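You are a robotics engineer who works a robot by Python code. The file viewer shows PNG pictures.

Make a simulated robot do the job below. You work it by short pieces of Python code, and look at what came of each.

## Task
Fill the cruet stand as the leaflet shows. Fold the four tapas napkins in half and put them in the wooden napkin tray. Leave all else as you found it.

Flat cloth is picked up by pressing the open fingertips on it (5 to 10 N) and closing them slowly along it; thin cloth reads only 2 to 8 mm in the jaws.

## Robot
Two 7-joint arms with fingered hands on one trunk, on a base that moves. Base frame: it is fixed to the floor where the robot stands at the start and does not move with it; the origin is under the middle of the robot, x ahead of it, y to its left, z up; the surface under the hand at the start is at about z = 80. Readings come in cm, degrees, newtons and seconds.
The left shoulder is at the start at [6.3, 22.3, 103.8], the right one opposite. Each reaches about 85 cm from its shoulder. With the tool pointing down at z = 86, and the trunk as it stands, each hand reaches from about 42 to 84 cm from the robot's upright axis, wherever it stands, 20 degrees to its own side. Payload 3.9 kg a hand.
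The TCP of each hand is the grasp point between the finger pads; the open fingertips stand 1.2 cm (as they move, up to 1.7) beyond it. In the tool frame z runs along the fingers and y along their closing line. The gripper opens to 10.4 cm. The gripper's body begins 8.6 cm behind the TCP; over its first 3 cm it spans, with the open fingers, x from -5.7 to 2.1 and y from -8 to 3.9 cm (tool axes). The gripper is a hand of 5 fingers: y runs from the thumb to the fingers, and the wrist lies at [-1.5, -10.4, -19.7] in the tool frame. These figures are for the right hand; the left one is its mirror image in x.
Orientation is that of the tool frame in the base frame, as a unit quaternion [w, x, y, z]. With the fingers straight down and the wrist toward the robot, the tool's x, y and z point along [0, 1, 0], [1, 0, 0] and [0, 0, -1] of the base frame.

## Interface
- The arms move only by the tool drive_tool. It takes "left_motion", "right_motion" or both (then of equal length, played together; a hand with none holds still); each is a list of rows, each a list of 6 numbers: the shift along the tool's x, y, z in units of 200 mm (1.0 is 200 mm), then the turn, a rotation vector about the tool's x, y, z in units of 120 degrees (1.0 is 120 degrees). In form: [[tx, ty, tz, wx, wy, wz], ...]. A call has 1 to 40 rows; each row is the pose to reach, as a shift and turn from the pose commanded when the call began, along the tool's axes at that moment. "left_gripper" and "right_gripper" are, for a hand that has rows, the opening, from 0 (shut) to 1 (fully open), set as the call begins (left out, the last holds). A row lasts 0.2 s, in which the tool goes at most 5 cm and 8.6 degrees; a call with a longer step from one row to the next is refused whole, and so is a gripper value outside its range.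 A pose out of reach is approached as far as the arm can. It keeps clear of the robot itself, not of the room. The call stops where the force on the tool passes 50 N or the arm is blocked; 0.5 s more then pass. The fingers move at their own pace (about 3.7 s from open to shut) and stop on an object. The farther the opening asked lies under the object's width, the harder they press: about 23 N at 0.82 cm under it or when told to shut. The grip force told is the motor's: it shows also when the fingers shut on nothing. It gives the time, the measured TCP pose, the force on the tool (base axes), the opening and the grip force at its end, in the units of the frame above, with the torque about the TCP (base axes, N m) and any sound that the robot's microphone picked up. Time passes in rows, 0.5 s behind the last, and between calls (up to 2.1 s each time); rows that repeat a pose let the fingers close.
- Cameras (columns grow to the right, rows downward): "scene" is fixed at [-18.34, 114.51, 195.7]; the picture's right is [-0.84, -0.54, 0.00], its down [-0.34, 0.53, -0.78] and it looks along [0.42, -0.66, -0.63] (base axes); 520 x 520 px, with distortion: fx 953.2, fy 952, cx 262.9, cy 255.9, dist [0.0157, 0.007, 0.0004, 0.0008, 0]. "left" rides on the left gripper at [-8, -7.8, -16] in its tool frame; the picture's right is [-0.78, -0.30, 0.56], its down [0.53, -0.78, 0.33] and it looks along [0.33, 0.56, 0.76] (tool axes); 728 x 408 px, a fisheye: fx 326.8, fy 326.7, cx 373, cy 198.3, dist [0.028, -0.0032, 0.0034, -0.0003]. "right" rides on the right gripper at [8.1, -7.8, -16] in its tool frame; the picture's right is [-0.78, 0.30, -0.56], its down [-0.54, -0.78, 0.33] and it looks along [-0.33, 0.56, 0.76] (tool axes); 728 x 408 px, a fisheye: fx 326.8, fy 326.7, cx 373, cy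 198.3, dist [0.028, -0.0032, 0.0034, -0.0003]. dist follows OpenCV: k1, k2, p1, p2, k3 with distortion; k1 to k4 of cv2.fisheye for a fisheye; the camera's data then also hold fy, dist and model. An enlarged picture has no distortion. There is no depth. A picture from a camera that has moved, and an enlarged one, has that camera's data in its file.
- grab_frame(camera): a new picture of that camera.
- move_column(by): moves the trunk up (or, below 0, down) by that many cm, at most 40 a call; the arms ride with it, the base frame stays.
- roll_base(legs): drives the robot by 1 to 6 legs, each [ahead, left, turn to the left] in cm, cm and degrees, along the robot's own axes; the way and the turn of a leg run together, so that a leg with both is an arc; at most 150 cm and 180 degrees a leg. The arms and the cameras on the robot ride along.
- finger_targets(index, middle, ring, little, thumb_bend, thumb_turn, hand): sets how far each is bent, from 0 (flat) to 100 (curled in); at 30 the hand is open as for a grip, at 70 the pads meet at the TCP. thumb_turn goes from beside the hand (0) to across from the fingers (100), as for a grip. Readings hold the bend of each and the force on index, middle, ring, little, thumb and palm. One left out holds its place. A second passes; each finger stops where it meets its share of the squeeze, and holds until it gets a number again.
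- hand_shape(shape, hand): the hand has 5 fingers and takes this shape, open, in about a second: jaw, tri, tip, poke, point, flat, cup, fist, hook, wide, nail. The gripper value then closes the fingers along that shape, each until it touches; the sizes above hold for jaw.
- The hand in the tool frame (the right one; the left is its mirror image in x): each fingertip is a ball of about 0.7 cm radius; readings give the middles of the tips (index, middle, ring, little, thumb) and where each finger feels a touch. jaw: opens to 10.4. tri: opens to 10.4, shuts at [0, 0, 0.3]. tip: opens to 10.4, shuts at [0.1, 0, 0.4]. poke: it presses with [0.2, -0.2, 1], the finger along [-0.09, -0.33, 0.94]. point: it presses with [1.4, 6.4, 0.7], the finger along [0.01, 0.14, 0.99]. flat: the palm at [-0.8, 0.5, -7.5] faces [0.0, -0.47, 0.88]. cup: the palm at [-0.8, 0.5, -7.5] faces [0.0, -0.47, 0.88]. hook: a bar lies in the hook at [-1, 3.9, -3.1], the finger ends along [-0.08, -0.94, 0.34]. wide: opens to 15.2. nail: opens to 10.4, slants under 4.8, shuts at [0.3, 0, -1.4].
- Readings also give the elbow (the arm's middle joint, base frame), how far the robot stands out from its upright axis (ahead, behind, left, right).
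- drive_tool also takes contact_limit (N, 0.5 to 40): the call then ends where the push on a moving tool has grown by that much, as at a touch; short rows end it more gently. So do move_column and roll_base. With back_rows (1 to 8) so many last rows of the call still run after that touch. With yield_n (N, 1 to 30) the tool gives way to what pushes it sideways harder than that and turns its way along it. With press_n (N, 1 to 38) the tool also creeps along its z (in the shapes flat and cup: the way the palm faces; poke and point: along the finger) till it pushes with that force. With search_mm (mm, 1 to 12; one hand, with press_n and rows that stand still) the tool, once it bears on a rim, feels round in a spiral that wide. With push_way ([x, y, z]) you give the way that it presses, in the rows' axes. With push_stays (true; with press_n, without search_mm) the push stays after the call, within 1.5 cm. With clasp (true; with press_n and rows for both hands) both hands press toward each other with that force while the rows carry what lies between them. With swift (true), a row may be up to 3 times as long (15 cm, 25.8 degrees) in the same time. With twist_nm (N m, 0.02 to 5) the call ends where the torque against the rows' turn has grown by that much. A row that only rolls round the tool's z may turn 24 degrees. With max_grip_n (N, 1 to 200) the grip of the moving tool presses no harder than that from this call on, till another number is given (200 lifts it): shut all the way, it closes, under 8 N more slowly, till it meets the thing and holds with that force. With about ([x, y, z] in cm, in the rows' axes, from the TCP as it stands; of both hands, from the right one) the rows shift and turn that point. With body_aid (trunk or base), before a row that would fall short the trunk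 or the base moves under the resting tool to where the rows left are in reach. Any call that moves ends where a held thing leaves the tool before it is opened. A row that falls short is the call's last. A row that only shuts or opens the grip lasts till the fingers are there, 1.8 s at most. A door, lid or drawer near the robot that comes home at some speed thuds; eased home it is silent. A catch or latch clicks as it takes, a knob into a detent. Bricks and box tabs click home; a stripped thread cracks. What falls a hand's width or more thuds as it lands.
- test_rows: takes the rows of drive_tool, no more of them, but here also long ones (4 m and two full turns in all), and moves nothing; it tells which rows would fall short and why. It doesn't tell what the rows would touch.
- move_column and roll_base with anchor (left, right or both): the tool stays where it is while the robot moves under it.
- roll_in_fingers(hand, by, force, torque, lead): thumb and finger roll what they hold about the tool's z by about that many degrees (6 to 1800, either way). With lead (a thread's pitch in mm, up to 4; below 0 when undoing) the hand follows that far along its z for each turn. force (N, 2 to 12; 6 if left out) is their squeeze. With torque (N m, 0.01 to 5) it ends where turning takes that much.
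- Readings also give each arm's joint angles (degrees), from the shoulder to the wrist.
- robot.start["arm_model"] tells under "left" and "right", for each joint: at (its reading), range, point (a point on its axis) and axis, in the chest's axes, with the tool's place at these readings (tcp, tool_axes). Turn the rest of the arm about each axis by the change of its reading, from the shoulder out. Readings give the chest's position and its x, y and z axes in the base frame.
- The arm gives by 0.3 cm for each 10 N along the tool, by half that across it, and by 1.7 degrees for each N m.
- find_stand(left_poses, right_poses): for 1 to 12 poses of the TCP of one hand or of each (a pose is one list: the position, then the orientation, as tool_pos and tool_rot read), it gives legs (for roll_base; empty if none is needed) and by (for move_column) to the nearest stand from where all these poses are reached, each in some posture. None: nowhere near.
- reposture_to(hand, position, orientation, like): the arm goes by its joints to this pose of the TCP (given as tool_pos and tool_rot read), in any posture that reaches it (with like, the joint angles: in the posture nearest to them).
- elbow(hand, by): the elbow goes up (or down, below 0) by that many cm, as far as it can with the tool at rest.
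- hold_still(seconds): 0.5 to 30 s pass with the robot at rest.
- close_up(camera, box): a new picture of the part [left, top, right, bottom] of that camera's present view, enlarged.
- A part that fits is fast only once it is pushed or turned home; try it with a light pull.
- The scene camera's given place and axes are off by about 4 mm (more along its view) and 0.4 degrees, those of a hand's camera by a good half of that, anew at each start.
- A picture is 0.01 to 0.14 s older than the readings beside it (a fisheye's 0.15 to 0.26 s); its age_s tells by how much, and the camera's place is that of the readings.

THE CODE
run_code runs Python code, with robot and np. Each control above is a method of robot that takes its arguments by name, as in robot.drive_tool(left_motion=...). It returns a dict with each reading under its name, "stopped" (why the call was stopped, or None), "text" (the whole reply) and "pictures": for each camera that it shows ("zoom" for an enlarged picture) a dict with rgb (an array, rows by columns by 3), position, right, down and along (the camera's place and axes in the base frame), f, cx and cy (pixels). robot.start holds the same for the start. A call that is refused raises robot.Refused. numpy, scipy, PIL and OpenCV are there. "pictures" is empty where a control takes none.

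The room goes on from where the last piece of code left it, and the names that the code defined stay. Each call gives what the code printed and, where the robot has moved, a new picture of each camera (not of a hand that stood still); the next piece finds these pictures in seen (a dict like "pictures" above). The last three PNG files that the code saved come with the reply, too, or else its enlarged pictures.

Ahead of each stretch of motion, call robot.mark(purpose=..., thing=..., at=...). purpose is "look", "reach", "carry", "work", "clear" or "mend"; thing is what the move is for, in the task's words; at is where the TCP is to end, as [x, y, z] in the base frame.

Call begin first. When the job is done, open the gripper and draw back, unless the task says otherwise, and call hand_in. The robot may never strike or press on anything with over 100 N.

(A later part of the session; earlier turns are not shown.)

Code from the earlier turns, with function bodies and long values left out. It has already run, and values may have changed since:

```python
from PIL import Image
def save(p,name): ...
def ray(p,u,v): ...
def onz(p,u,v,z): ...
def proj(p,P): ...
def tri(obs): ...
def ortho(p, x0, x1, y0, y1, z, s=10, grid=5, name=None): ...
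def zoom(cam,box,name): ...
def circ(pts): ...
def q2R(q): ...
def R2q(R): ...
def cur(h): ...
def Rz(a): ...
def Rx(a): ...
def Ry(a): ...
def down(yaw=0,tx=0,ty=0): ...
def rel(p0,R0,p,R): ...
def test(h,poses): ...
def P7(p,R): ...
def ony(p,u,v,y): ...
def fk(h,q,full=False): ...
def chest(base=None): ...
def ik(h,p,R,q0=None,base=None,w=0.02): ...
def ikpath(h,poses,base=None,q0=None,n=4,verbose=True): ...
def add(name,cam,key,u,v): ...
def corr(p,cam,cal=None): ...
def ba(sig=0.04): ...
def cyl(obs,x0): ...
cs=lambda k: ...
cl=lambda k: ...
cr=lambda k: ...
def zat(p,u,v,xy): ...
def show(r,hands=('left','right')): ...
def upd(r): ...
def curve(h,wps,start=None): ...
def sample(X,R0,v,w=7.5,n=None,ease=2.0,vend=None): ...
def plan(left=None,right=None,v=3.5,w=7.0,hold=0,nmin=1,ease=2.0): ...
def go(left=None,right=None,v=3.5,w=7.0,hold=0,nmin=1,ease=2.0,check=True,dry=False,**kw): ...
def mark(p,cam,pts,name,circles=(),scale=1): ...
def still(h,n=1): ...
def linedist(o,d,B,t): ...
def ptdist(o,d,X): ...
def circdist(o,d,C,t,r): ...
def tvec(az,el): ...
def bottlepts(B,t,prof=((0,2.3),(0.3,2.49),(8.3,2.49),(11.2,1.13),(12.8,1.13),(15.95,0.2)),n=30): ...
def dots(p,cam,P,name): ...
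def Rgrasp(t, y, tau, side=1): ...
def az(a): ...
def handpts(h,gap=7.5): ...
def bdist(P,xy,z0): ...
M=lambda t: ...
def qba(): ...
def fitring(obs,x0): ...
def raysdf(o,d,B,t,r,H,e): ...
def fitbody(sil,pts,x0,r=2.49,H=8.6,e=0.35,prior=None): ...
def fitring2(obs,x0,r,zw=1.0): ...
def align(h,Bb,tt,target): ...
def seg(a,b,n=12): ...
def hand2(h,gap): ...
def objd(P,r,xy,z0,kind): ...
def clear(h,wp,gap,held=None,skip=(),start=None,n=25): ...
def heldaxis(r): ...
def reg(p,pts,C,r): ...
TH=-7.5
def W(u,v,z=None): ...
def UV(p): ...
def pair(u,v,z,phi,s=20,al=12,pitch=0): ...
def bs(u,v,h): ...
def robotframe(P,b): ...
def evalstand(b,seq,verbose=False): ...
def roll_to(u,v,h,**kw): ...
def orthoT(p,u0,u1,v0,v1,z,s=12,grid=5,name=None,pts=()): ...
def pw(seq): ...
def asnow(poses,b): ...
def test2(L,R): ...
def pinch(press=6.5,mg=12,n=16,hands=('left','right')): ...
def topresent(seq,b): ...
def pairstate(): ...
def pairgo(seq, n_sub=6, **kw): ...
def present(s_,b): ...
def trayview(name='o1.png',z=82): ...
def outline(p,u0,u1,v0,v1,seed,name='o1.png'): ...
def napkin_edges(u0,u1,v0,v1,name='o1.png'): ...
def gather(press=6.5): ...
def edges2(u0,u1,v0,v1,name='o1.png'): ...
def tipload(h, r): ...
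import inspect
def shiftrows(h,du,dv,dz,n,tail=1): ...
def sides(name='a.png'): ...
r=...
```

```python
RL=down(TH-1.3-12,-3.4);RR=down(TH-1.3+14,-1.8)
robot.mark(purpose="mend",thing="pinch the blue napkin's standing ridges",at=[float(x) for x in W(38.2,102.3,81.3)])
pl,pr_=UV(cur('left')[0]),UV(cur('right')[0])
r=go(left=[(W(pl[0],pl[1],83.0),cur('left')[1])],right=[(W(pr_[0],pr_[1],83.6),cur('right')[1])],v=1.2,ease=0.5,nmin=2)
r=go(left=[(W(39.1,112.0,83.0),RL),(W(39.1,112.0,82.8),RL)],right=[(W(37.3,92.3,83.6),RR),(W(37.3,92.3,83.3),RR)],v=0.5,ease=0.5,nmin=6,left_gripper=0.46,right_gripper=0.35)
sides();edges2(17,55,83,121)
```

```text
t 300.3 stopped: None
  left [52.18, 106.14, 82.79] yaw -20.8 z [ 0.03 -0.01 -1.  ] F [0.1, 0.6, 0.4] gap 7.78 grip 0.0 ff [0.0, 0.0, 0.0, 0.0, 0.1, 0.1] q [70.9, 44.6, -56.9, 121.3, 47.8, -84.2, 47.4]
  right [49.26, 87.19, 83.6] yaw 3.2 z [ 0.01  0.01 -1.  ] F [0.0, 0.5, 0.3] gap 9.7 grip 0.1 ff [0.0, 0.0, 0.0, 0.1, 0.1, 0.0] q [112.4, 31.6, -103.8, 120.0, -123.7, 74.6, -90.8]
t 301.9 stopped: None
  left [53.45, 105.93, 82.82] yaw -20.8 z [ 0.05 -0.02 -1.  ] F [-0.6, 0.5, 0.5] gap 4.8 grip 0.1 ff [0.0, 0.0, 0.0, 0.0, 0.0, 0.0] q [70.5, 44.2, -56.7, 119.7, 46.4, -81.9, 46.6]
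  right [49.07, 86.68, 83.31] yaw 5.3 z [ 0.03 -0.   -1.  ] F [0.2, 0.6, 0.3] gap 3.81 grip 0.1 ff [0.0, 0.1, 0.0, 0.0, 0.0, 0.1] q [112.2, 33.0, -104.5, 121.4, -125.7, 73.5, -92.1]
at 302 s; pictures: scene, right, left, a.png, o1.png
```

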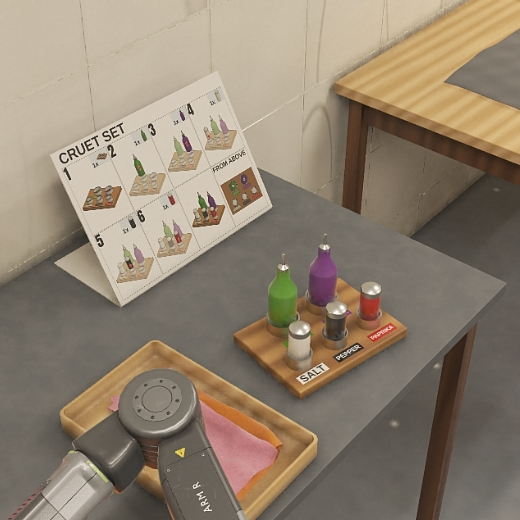

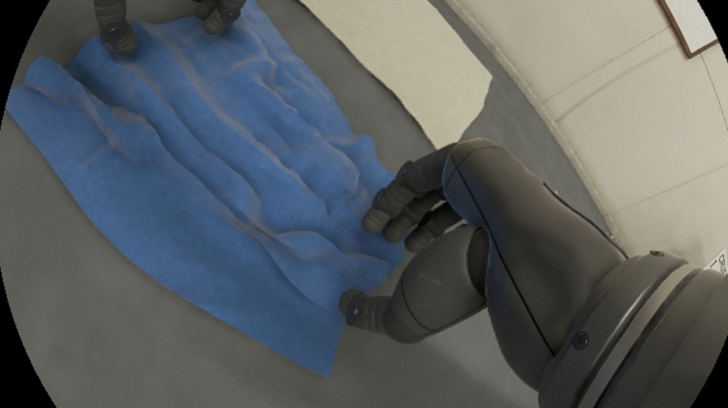

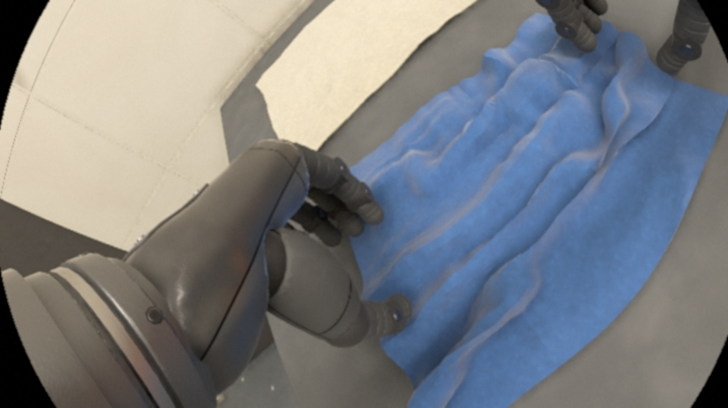

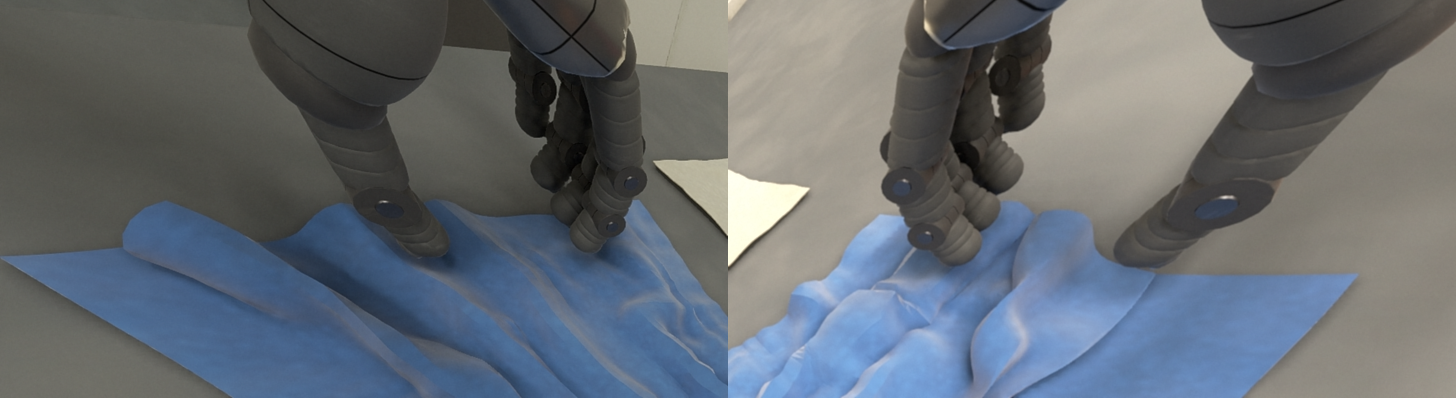

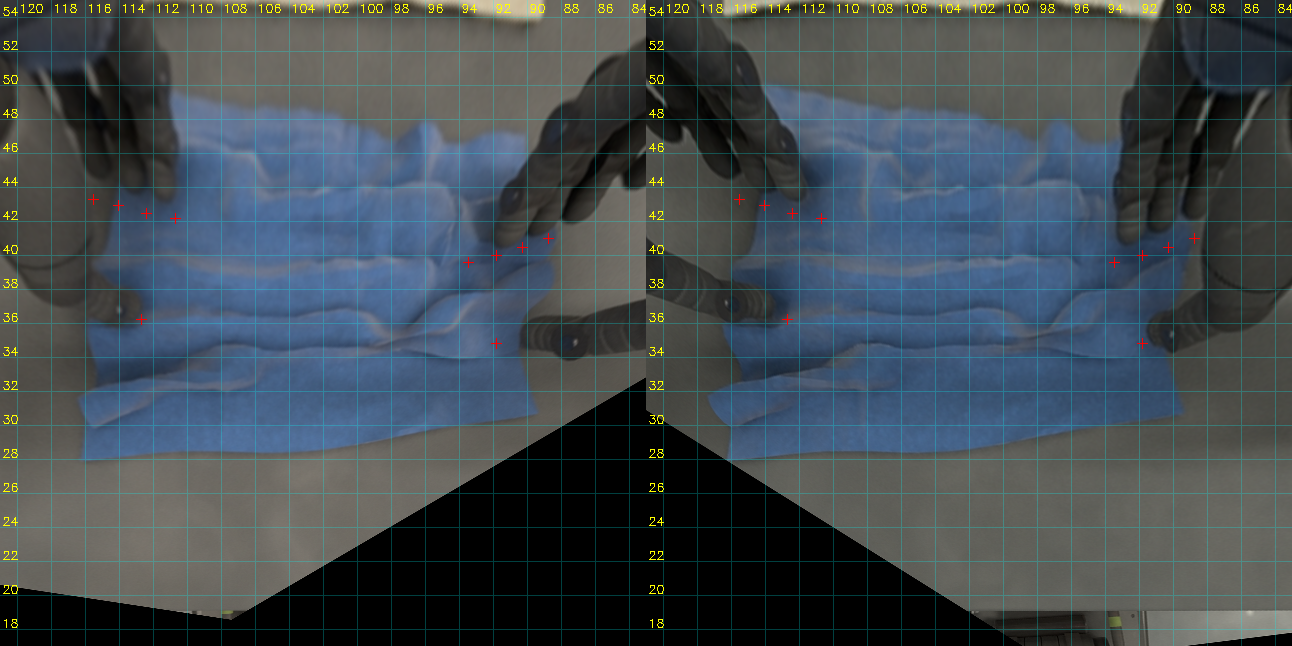

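```python
r=go(left=[(W(39.0,112.0,81.55),RL)],right=[(W(37.2,92.8,81.6),RR)],v=0.7,ease=1,nmin=3)
r=upd(robot.drive_tool(left_motion=[[0]*6]*3,right_motion=[[0]*6]*3,press_n=5));show(r)
print([tipload(h,r) for h in('left','right')])
def sides(name='a.png',k=1):
    ims=[]
    for h,o in (('left','right'),('right','left')):
        box=[60,0,220,110] if o=='right' else [540,0,700,110]
        p=robot.close_up(camera=o,box=box)['pictures']['zoom'];ims.append(p['rgb'][200:728])
    Image.fromarray(np.concatenate(ims,1)).save(name)
sides();edges2(17,55,83,121)
```

```text
t 303.3 stopped: None
  left [53.28, 105.95, 81.51] yaw -20.8 z [ 0.06 -0.02 -1.  ] F [-0.5, 0.5, 0.1] gap 4.8 grip 0.1 ff [0.0, 0.1, 0.0, 0.0, 0.1, 0.1] q [68.8, 44.5, -57.4, 120.1, 44.2, -80.7, 46.9]
  right [49.0, 87.17, 81.62] yaw 5.2 z [ 0.03  0.01 -1.  ] F [0.0, 0.4, 0.7] gap 3.6 grip 0.1 ff [0.1, 0.0, 0.0, 0.1, 0.0, 0.0] q [110.0, 32.3, -105.4, 121.3, -128.9, 72.8, -90.2]
t 304.4 stopped: None
  left [53.31, 105.99, 81.39] yaw -20.8 z [ 0.06 -0.02 -1.  ] F [-1.1, 0.4, 6.7] gap 4.8 grip 0.1 ff [0.1, 0.0, 0.0, 0.0, 0.1, 0.0] q [68.7, 44.4, -57.5, 119.6, 44.3, -80.4, 46.6]
  right [48.99, 87.14, 81.38] yaw 5.2 z [ 0.03  0.01 -1.  ] F [-0.2, 1.1, 6.5] gap 3.69 grip 0.1 ff [0.0, 0.0, 0.1, 0.1, 0.0, 0.0] q [109.5, 32.3, -105.6, 121.0, -129.2, 72.5, -90.3]
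[(0.1718563655582664, 6.7), (0.18633197553969796, 6.5)]
at 304 s; pictures: scene, right, left, a.png, o1.png
```

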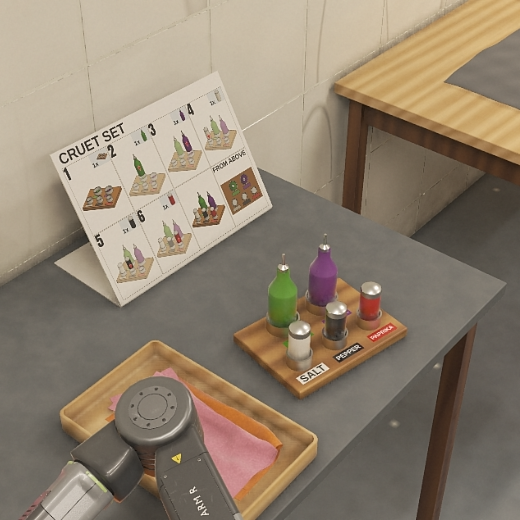

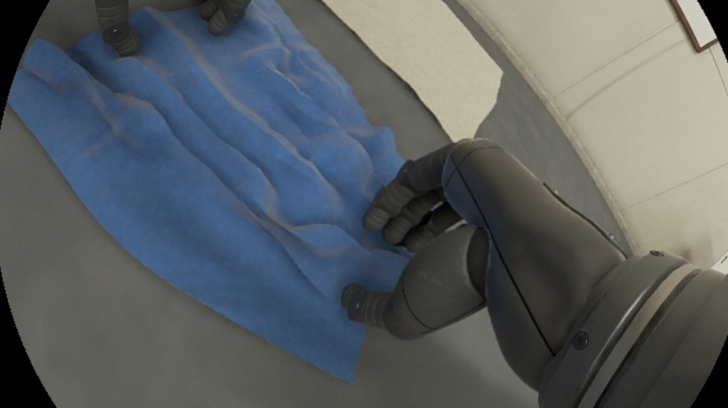

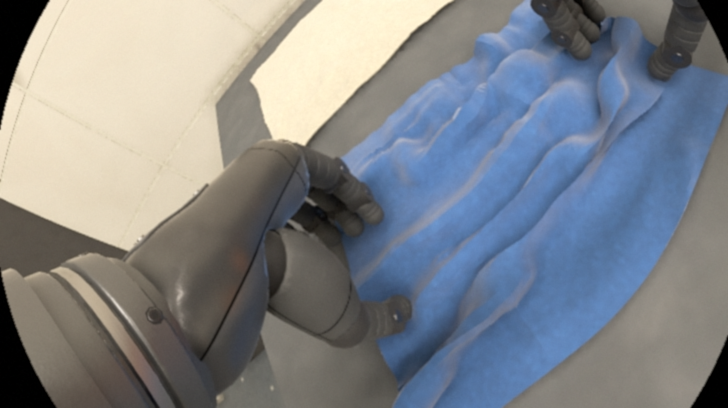

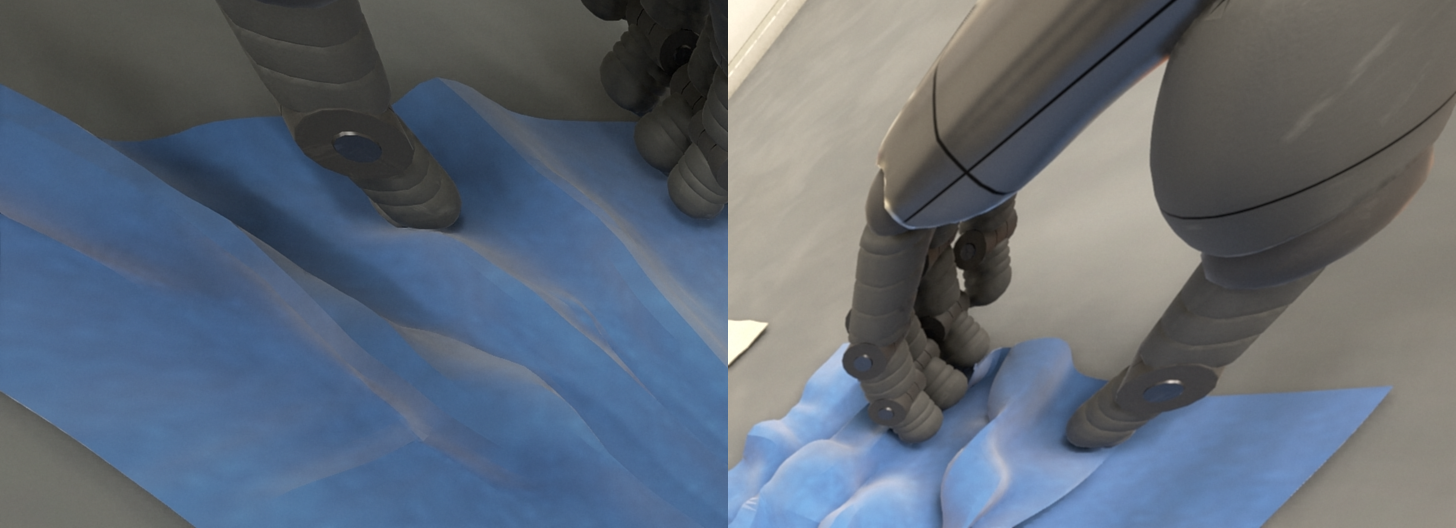

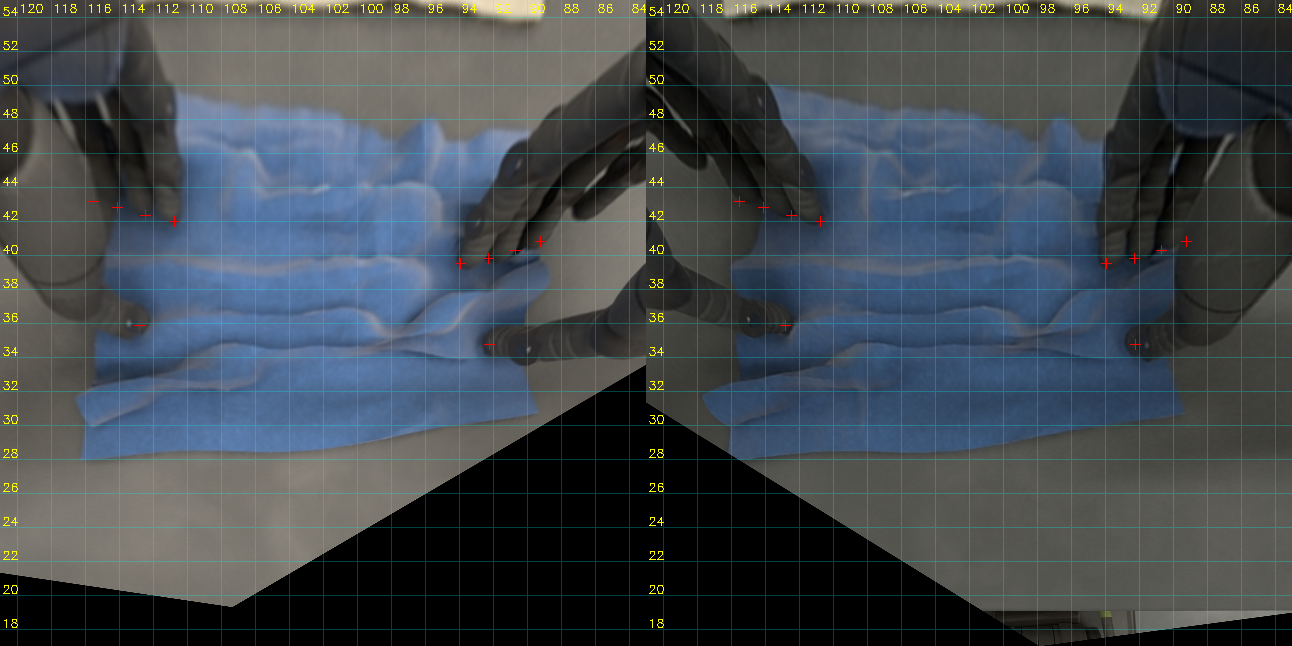

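```python
robot.mark(purpose="work",thing="pinch up the blue napkin's middle",at=[float(x) for x in W(38.1,102.3,81.3)])
r=upd(robot.drive_tool(left_motion=[[0]*6]*3,right_motion=[[0]*6]*3,left_gripper=0,right_gripper=0,max_grip_n=14));show(r)
def sides(name='a.png',k=1):
    ims=[]
    for h,o in (('left','right'),('right','left')):
        box=[100,0,220,100] if o=='right' else [550,0,670,100]
        p=robot.close_up(camera=o,box=box)['pictures']['zoom'];ims.append(p['rgb'][100:728])
    Image.fromarray(np.concatenate(ims,1)).save(name)
sides();edges2(17,55,83,121)
```

```text
t 307.6 stopped: None
  left [53.26, 106.03, 81.21] yaw -20.8 z [ 0.06 -0.02 -1.  ] F [-0.5, 0.9, 2.8] gap 0.0 grip 13.8 ff [0.1, 0.0, 0.0, 0.1, 0.0, 0.1] q [68.4, 44.5, -57.6, 119.8, 43.9, -80.3, 46.8]
  right [48.91, 87.28, 81.33] yaw 5.3 z [ 0.03  0.01 -1.  ] F [-3.1, 2.3, 6.2] gap 0.0 grip 14.0 ff [0.0, 0.0, 0.1, 0.1, 0.0, 0.1] q [109.5, 32.2, -105.6, 121.0, -129.2, 72.5, -90.1]
at 308 s; pictures: scene, right, left, a.png, o1.png
```

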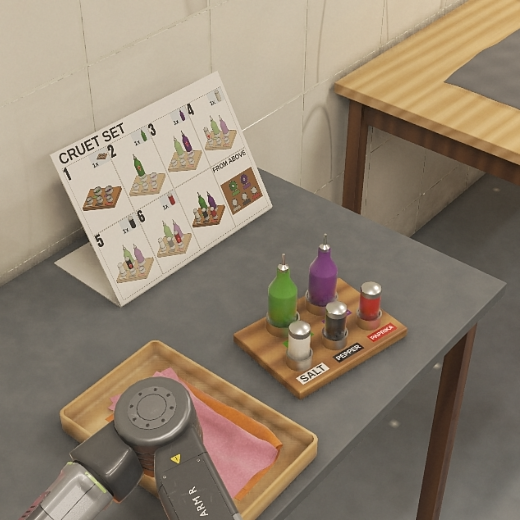

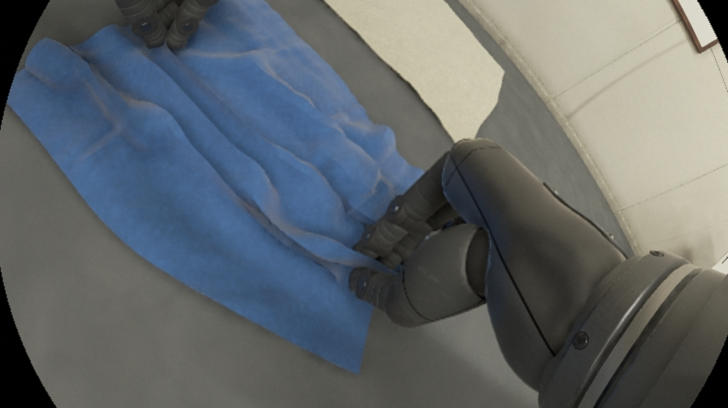

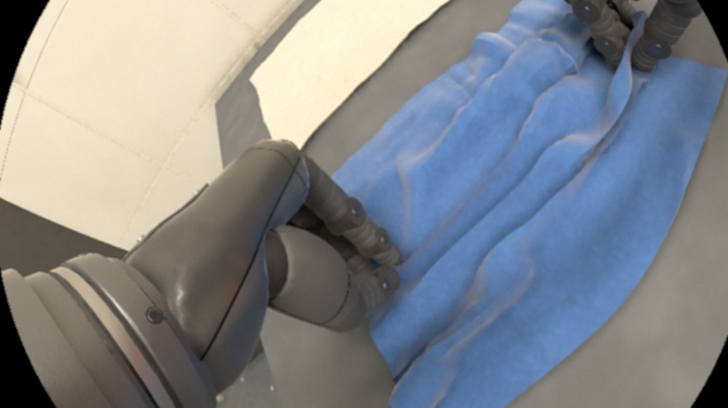

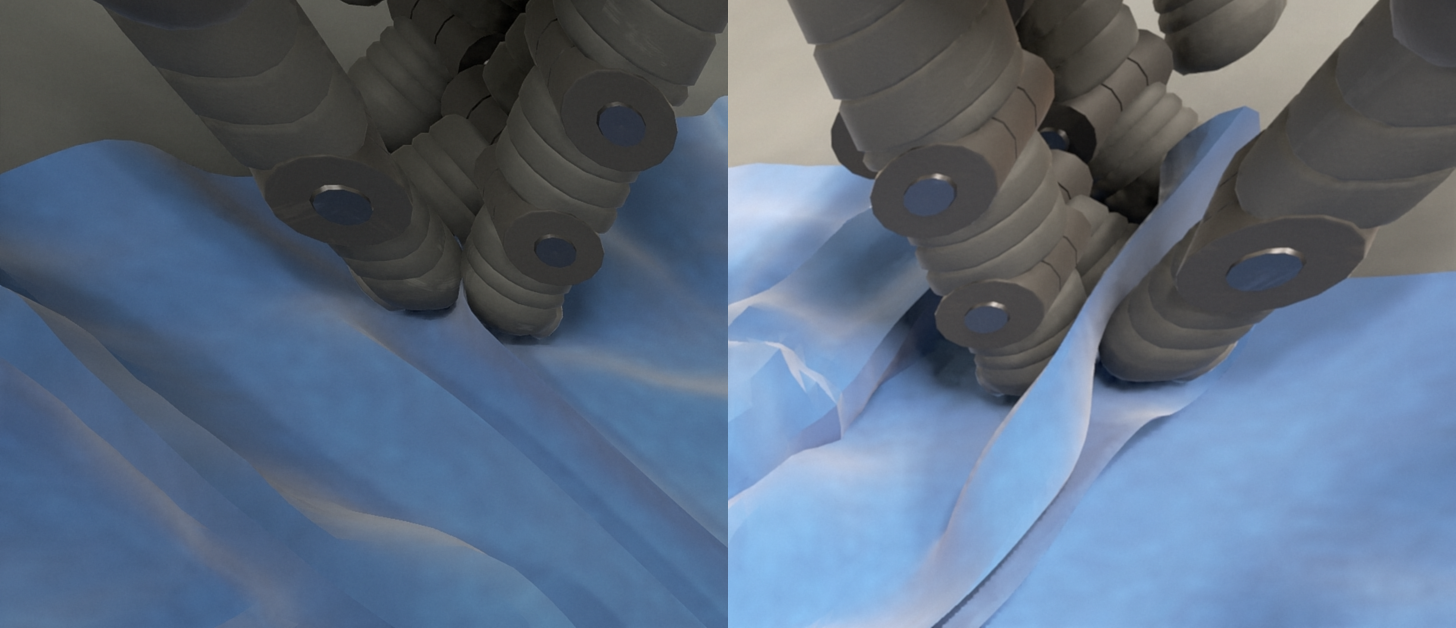

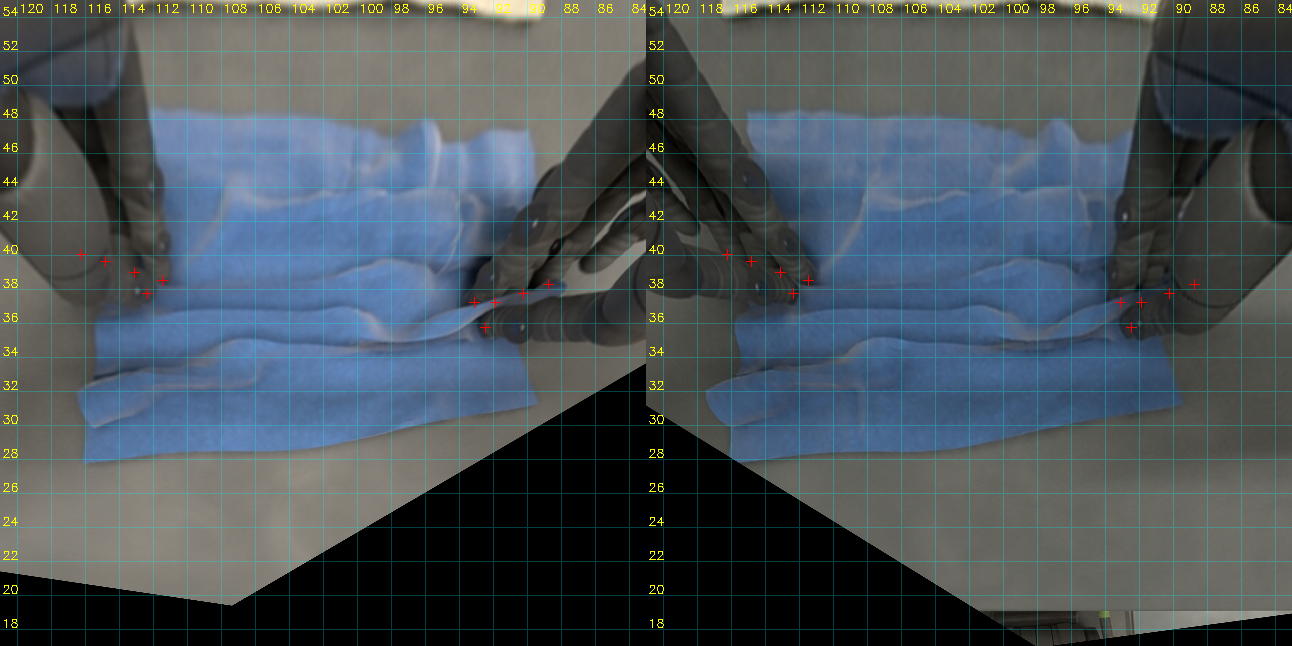

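```python
r=upd(robot.drive_tool(left_motion=shiftrows('left',0,0,2.0,4,0),right_motion=shiftrows('right',0,0,2.0,4,0)));show(r)
sides();edges2(17,55,83,121)
```

```text
t 308.9 stopped: None
  left [53.27, 105.96, 83.13] yaw -20.8 z [ 0.06 -0.02 -1.  ] F [-0.2, 0.8, 0.1] gap 0.0 grip 13.8 ff [0.1, 0.0, 0.1, 0.0, 0.0, 0.0] q [70.5, 44.2, -56.3, 120.3, 46.2, -82.7, 46.6]
  right [48.98, 87.14, 83.11] yaw 5.2 z [ 0.03  0.01 -1.  ] F [0.1, 0.5, 0.2] gap 0.0 grip 14.1 ff [0.0, 0.1, 0.1, 0.0, 0.0, 0.0] q [111.5, 32.6, -104.1, 121.5, -126.5, 73.5, -91.2]
at 309 s; pictures: scene, right, left, a.png, o1.png
```

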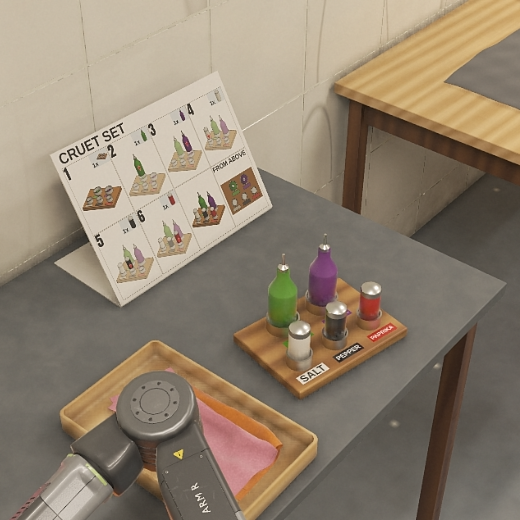

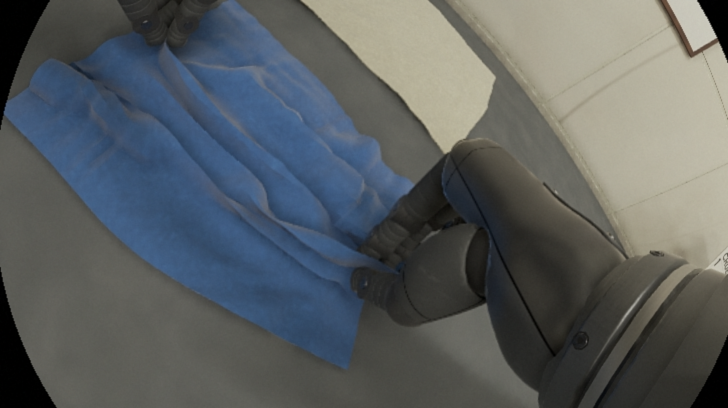

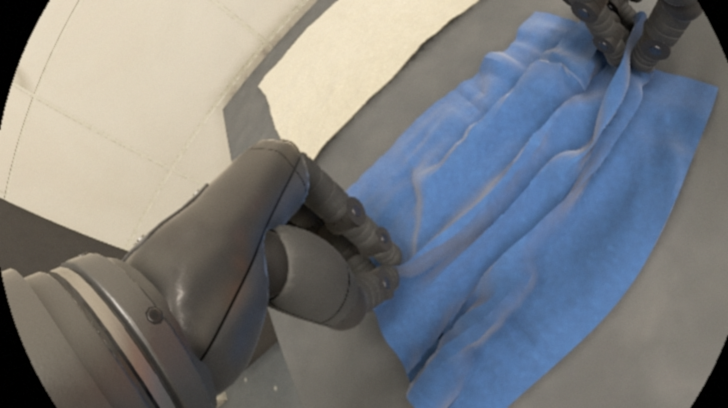

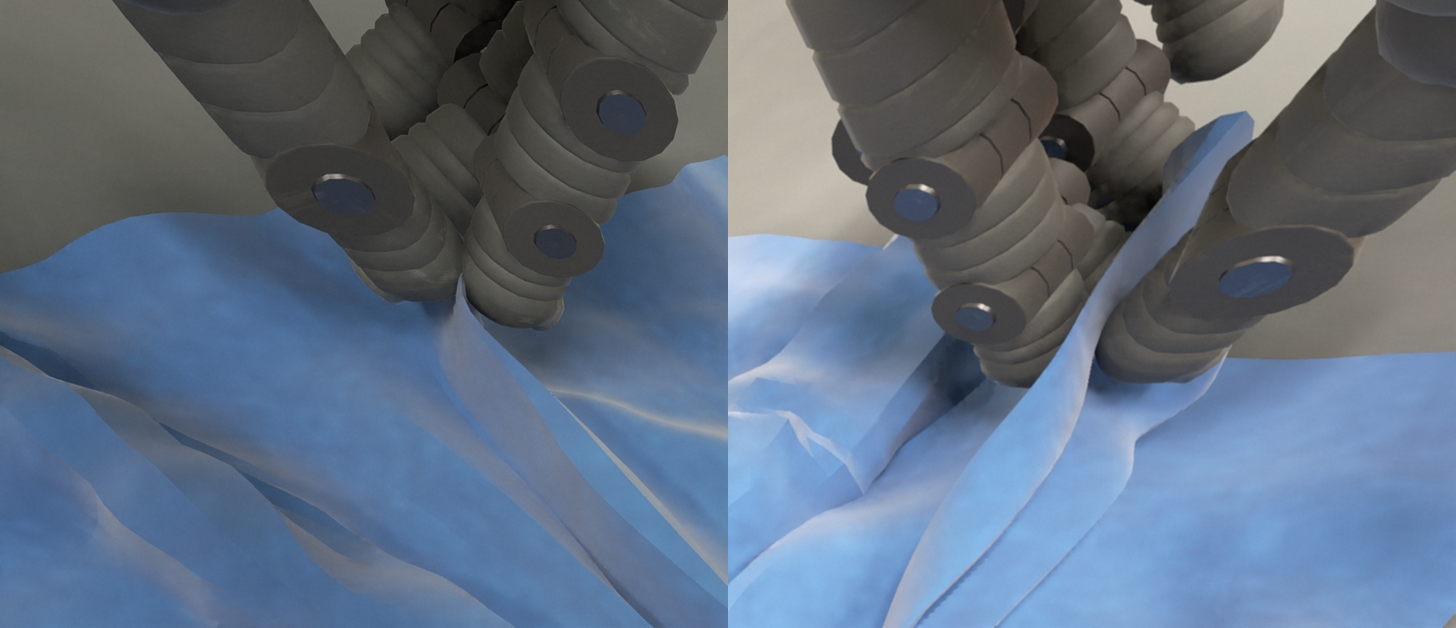

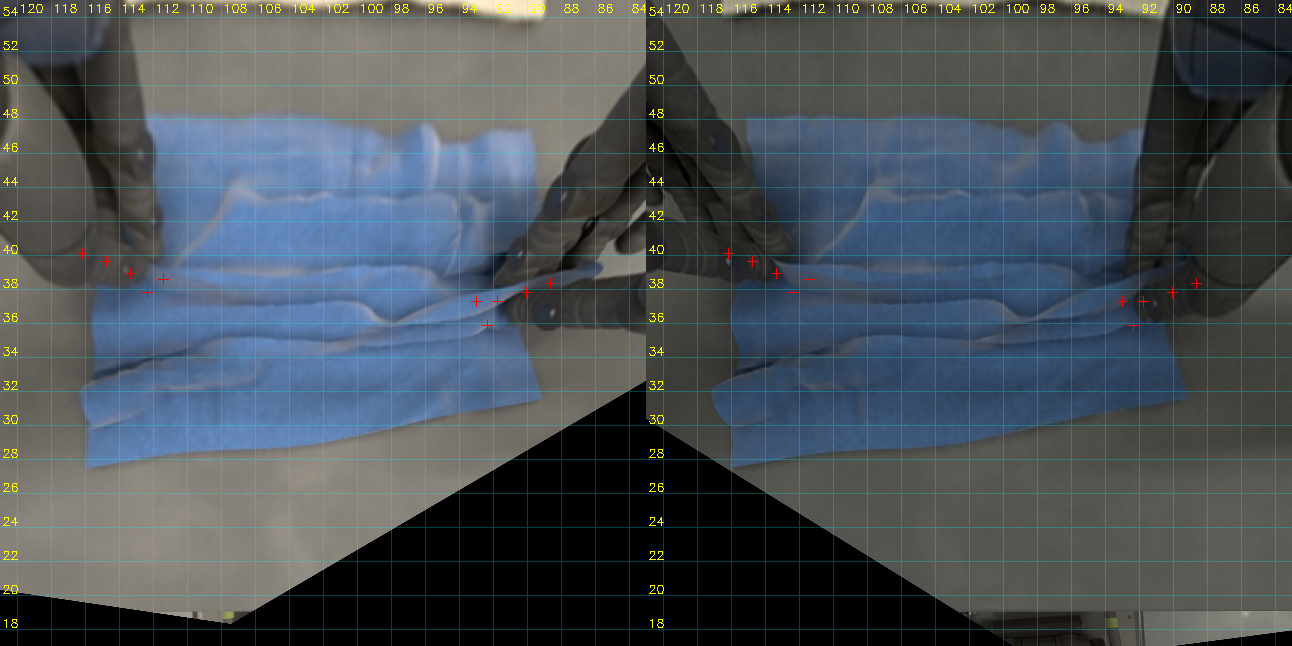

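```python
robot.mark(purpose="work",thing="lift the blue napkin by its middle so it folds in half",at=[float(x) for x in W(38,102.3,92)])
print(pairstate())
r=upd(robot.drive_tool(left_motion=shiftrows('left',-0.3,0.1,7.0,8,0),right_motion=shiftrows('right',0.5,-0.1,7.0,8,0)));show(r)
edges2(17,55,83,121)
```

```text
(np.float64(38.08531467889008), np.float64(102.39715294289152), np.float64(83.12), np.float64(-5.341104605903126), np.float64(19.302769231382317))
t 310.9 stopped: None
  left [53.04, 106.11, 90.13] yaw -20.8 z [ 0.06 -0.02 -1.  ] F [0.0, 0.6, 0.1] gap 0.0 grip 14.2 ff [0.1, 0.0, 0.1, 0.0, 0.0, 0.0] q [78.6, 42.5, -51.7, 120.0, 54.6, -90.8, 45.7]
  right [49.41, 86.97, 90.05] yaw 5.2 z [ 0.03  0.01 -1.  ] F [0.0, 0.5, 0.2] gap 0.0 grip 13.6 ff [0.0, 0.0, 0.1, 0.0, 0.0, 0.1] q [118.4, 33.5, -98.3, 119.7, -115.2, 76.3, -97.6]
at 311 s; pictures: scene, right, left, o1.png
```

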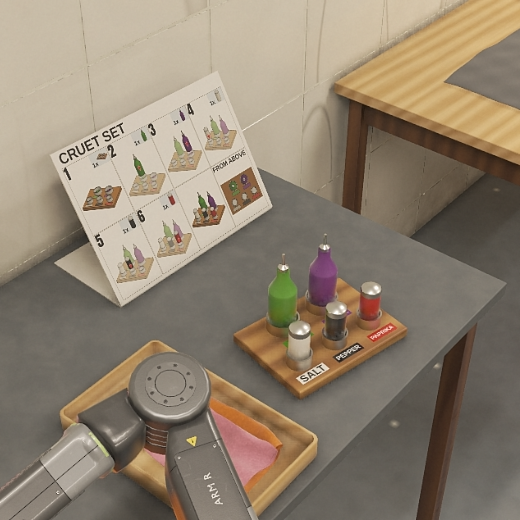

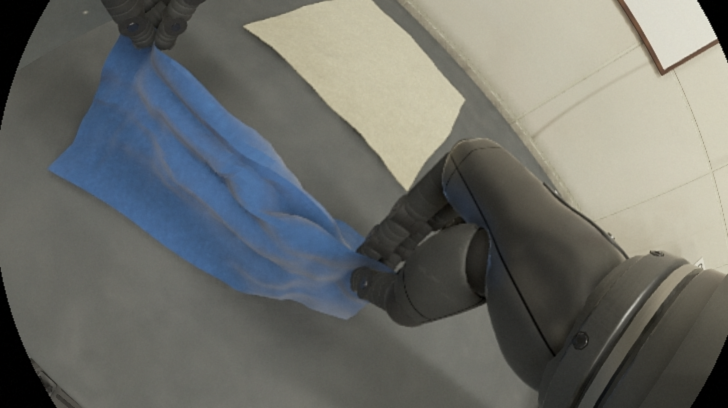

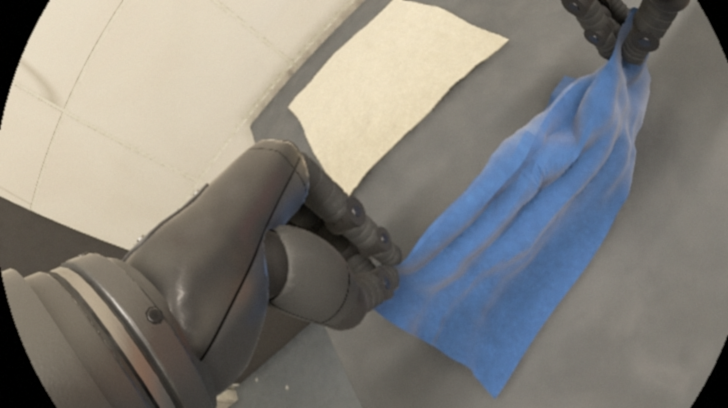

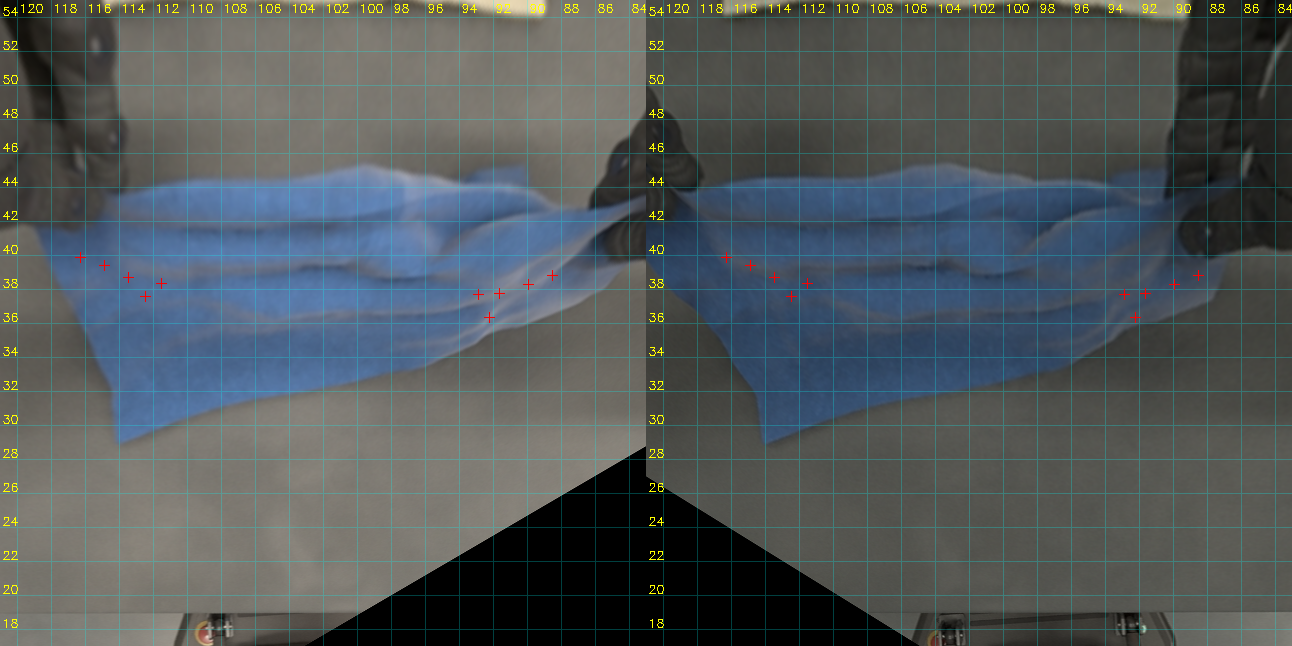

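```python
pa=zoom('right',[20,0,440,400],'a');pb=zoom('left',[330,0,728,408],'b')
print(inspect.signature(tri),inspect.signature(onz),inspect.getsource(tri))
```

```text
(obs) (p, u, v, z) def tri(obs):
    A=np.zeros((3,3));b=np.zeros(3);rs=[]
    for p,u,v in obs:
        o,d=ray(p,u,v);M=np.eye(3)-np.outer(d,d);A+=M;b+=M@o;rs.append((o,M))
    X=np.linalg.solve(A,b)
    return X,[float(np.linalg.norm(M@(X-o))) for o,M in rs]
at 311 s; pictures: a.png, b.png
```

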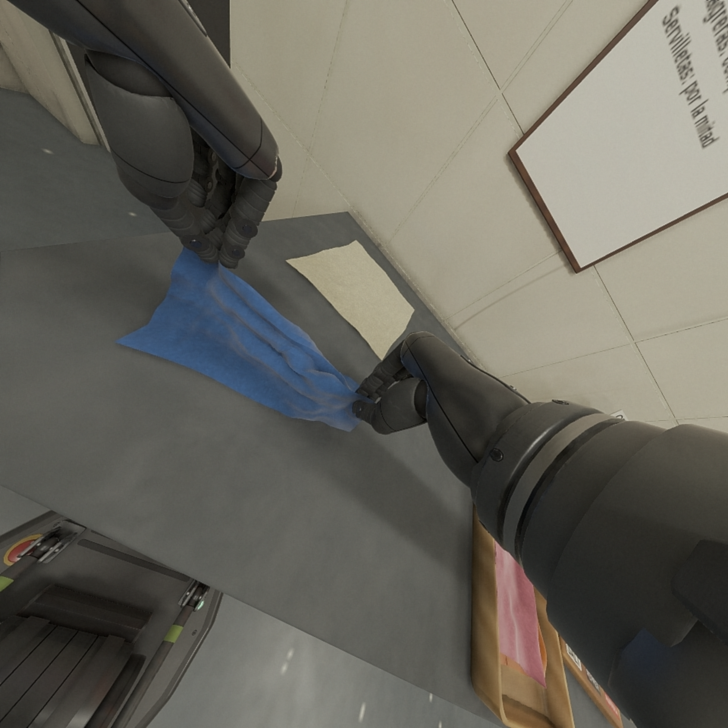

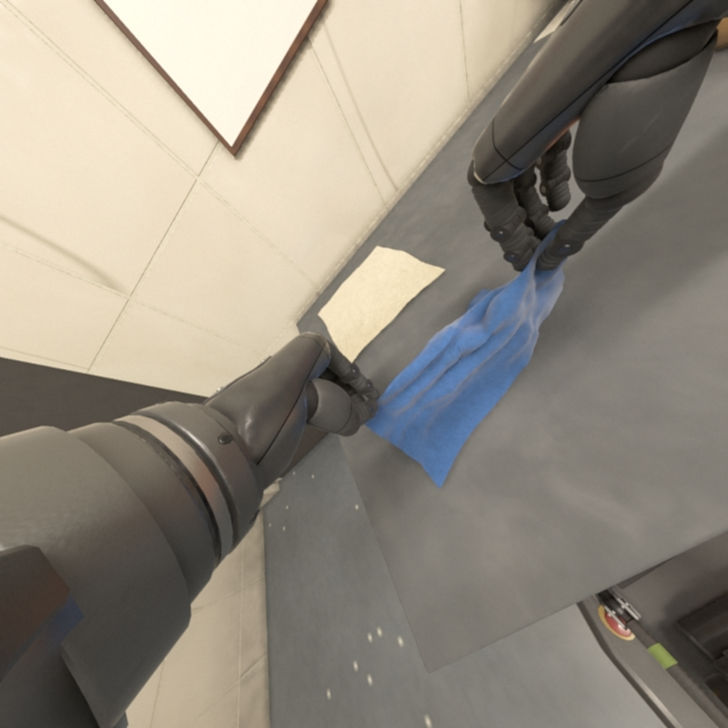

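```python
pb=zoom('left',[530,0,700,200],'b');pa=zoom('right',[200,180,410,340],'a');pc=zoom('right',[30,10,260,240],'c')
```

```text
at 311 s; pictures: b.png, a.png, c.png
```

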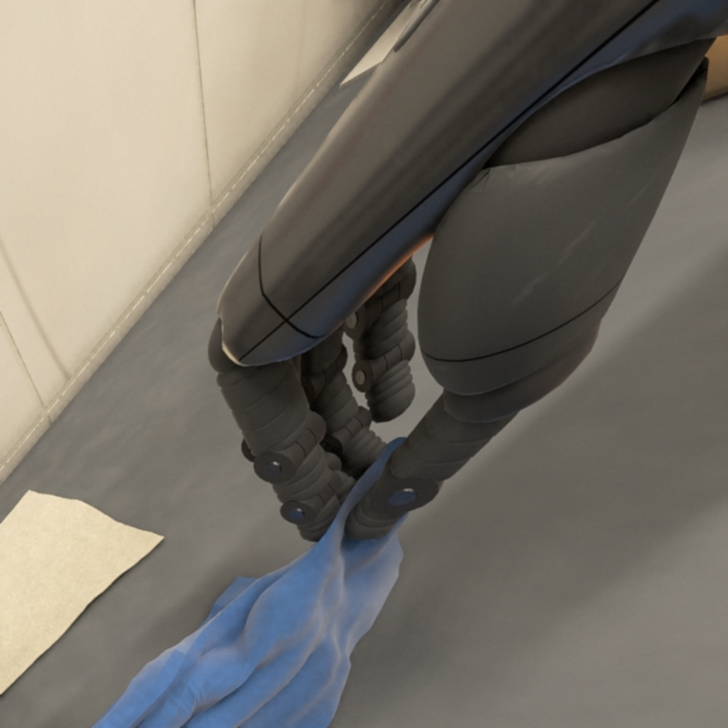

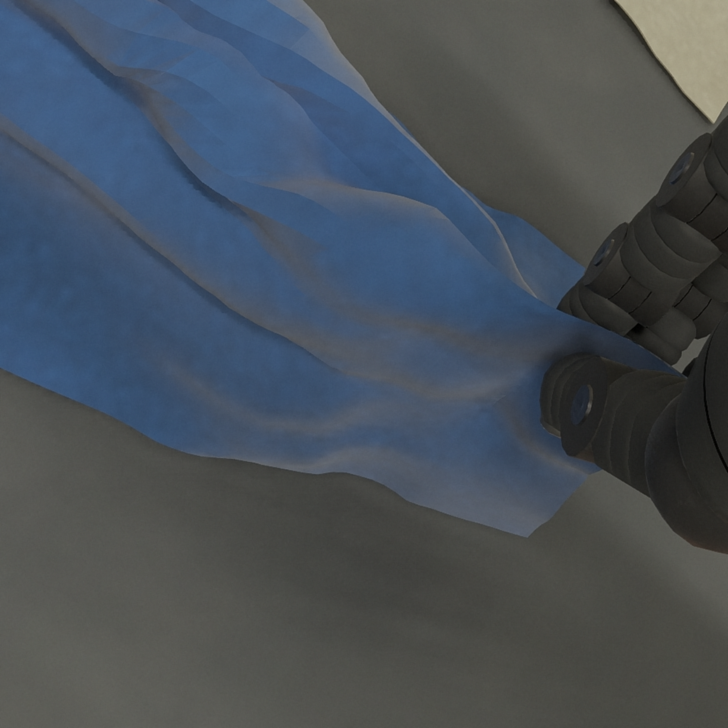

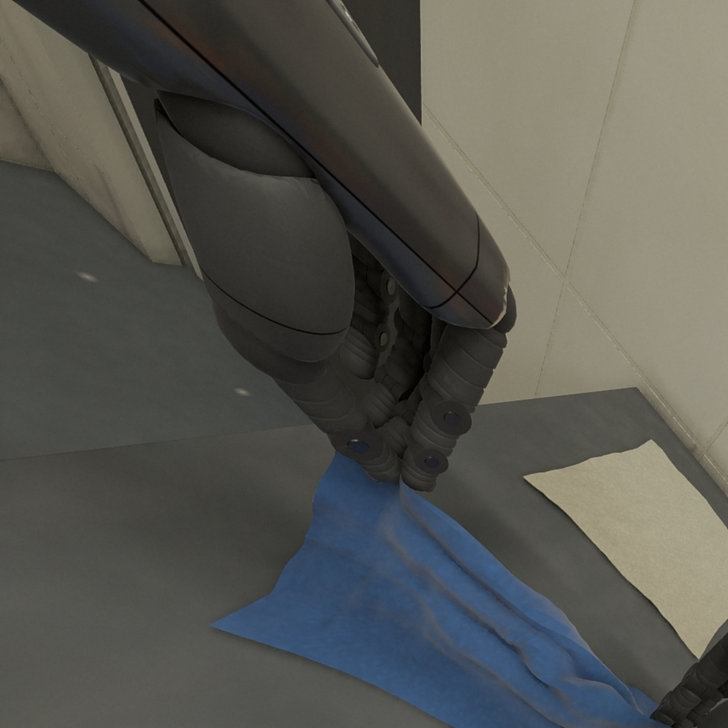

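```python
robot.mark(purpose="mend",thing="set the blue napkin's right end down to pinch it anew",at=[float(x) for x in W(32.4,92.9,81.4)])
RL=cur('left')[1];RR=down(TH+10,-1.8)
r=go(left=[(W(38.3,112,88),RL),(W(37.8,111.9,85.5),RL),(W(37.5,111.9,84),RL)],right=[(W(35,92.7,88),RR),(W(33,92.8,84.6),RR),(W(32.4,92.9,81.7),RR)],v=1.3,ease=2)
r=upd(robot.drive_tool(right_motion=[[0]*6]*3,press_n=6));show(r,['right']);print(tipload('right',r))
edges2(17,55,83,121)
```

```text
t 313.9 stopped: None
  left [51.79, 106.09, 83.98] yaw -20.8 z [ 0.06 -0.02 -1.  ] F [-0.5, 0.7, 0.5] gap 0.0 grip 14.2 ff [0.0, 0.1, 0.0, 0.1, 0.0, 0.1] q [71.1, 45.2, -55.8, 123.6, 47.2, -84.7, 48.4]
  right [44.24, 87.91, 81.68] yaw 2.5 z [ 0.02  0.   -1.  ] F [-0.1, 0.5, 0.6] gap 0.0 grip 13.8 ff [0.1, 0.0, 0.0, 0.1, 0.0, 0.1] q [111.0, 30.3, -105.7, 129.5, -128.8, 80.3, -80.0]
t 314.7 stopped: None
  right [44.35, 87.94, 81.29] yaw 2.6 z [ 0.03  0.   -1.  ] F [-0.4, 0.2, 4.5] gap 0.0 grip 14.2 ff [0.0, 0.1, 0.1, 0.0, 0.1, 0.0] q [110.5, 30.2, -106.1, 129.2, -129.8, 80.1, -79.8]
(0.07574747204151891, 4.5)
at 315 s; pictures: scene, right, left, o1.png
```

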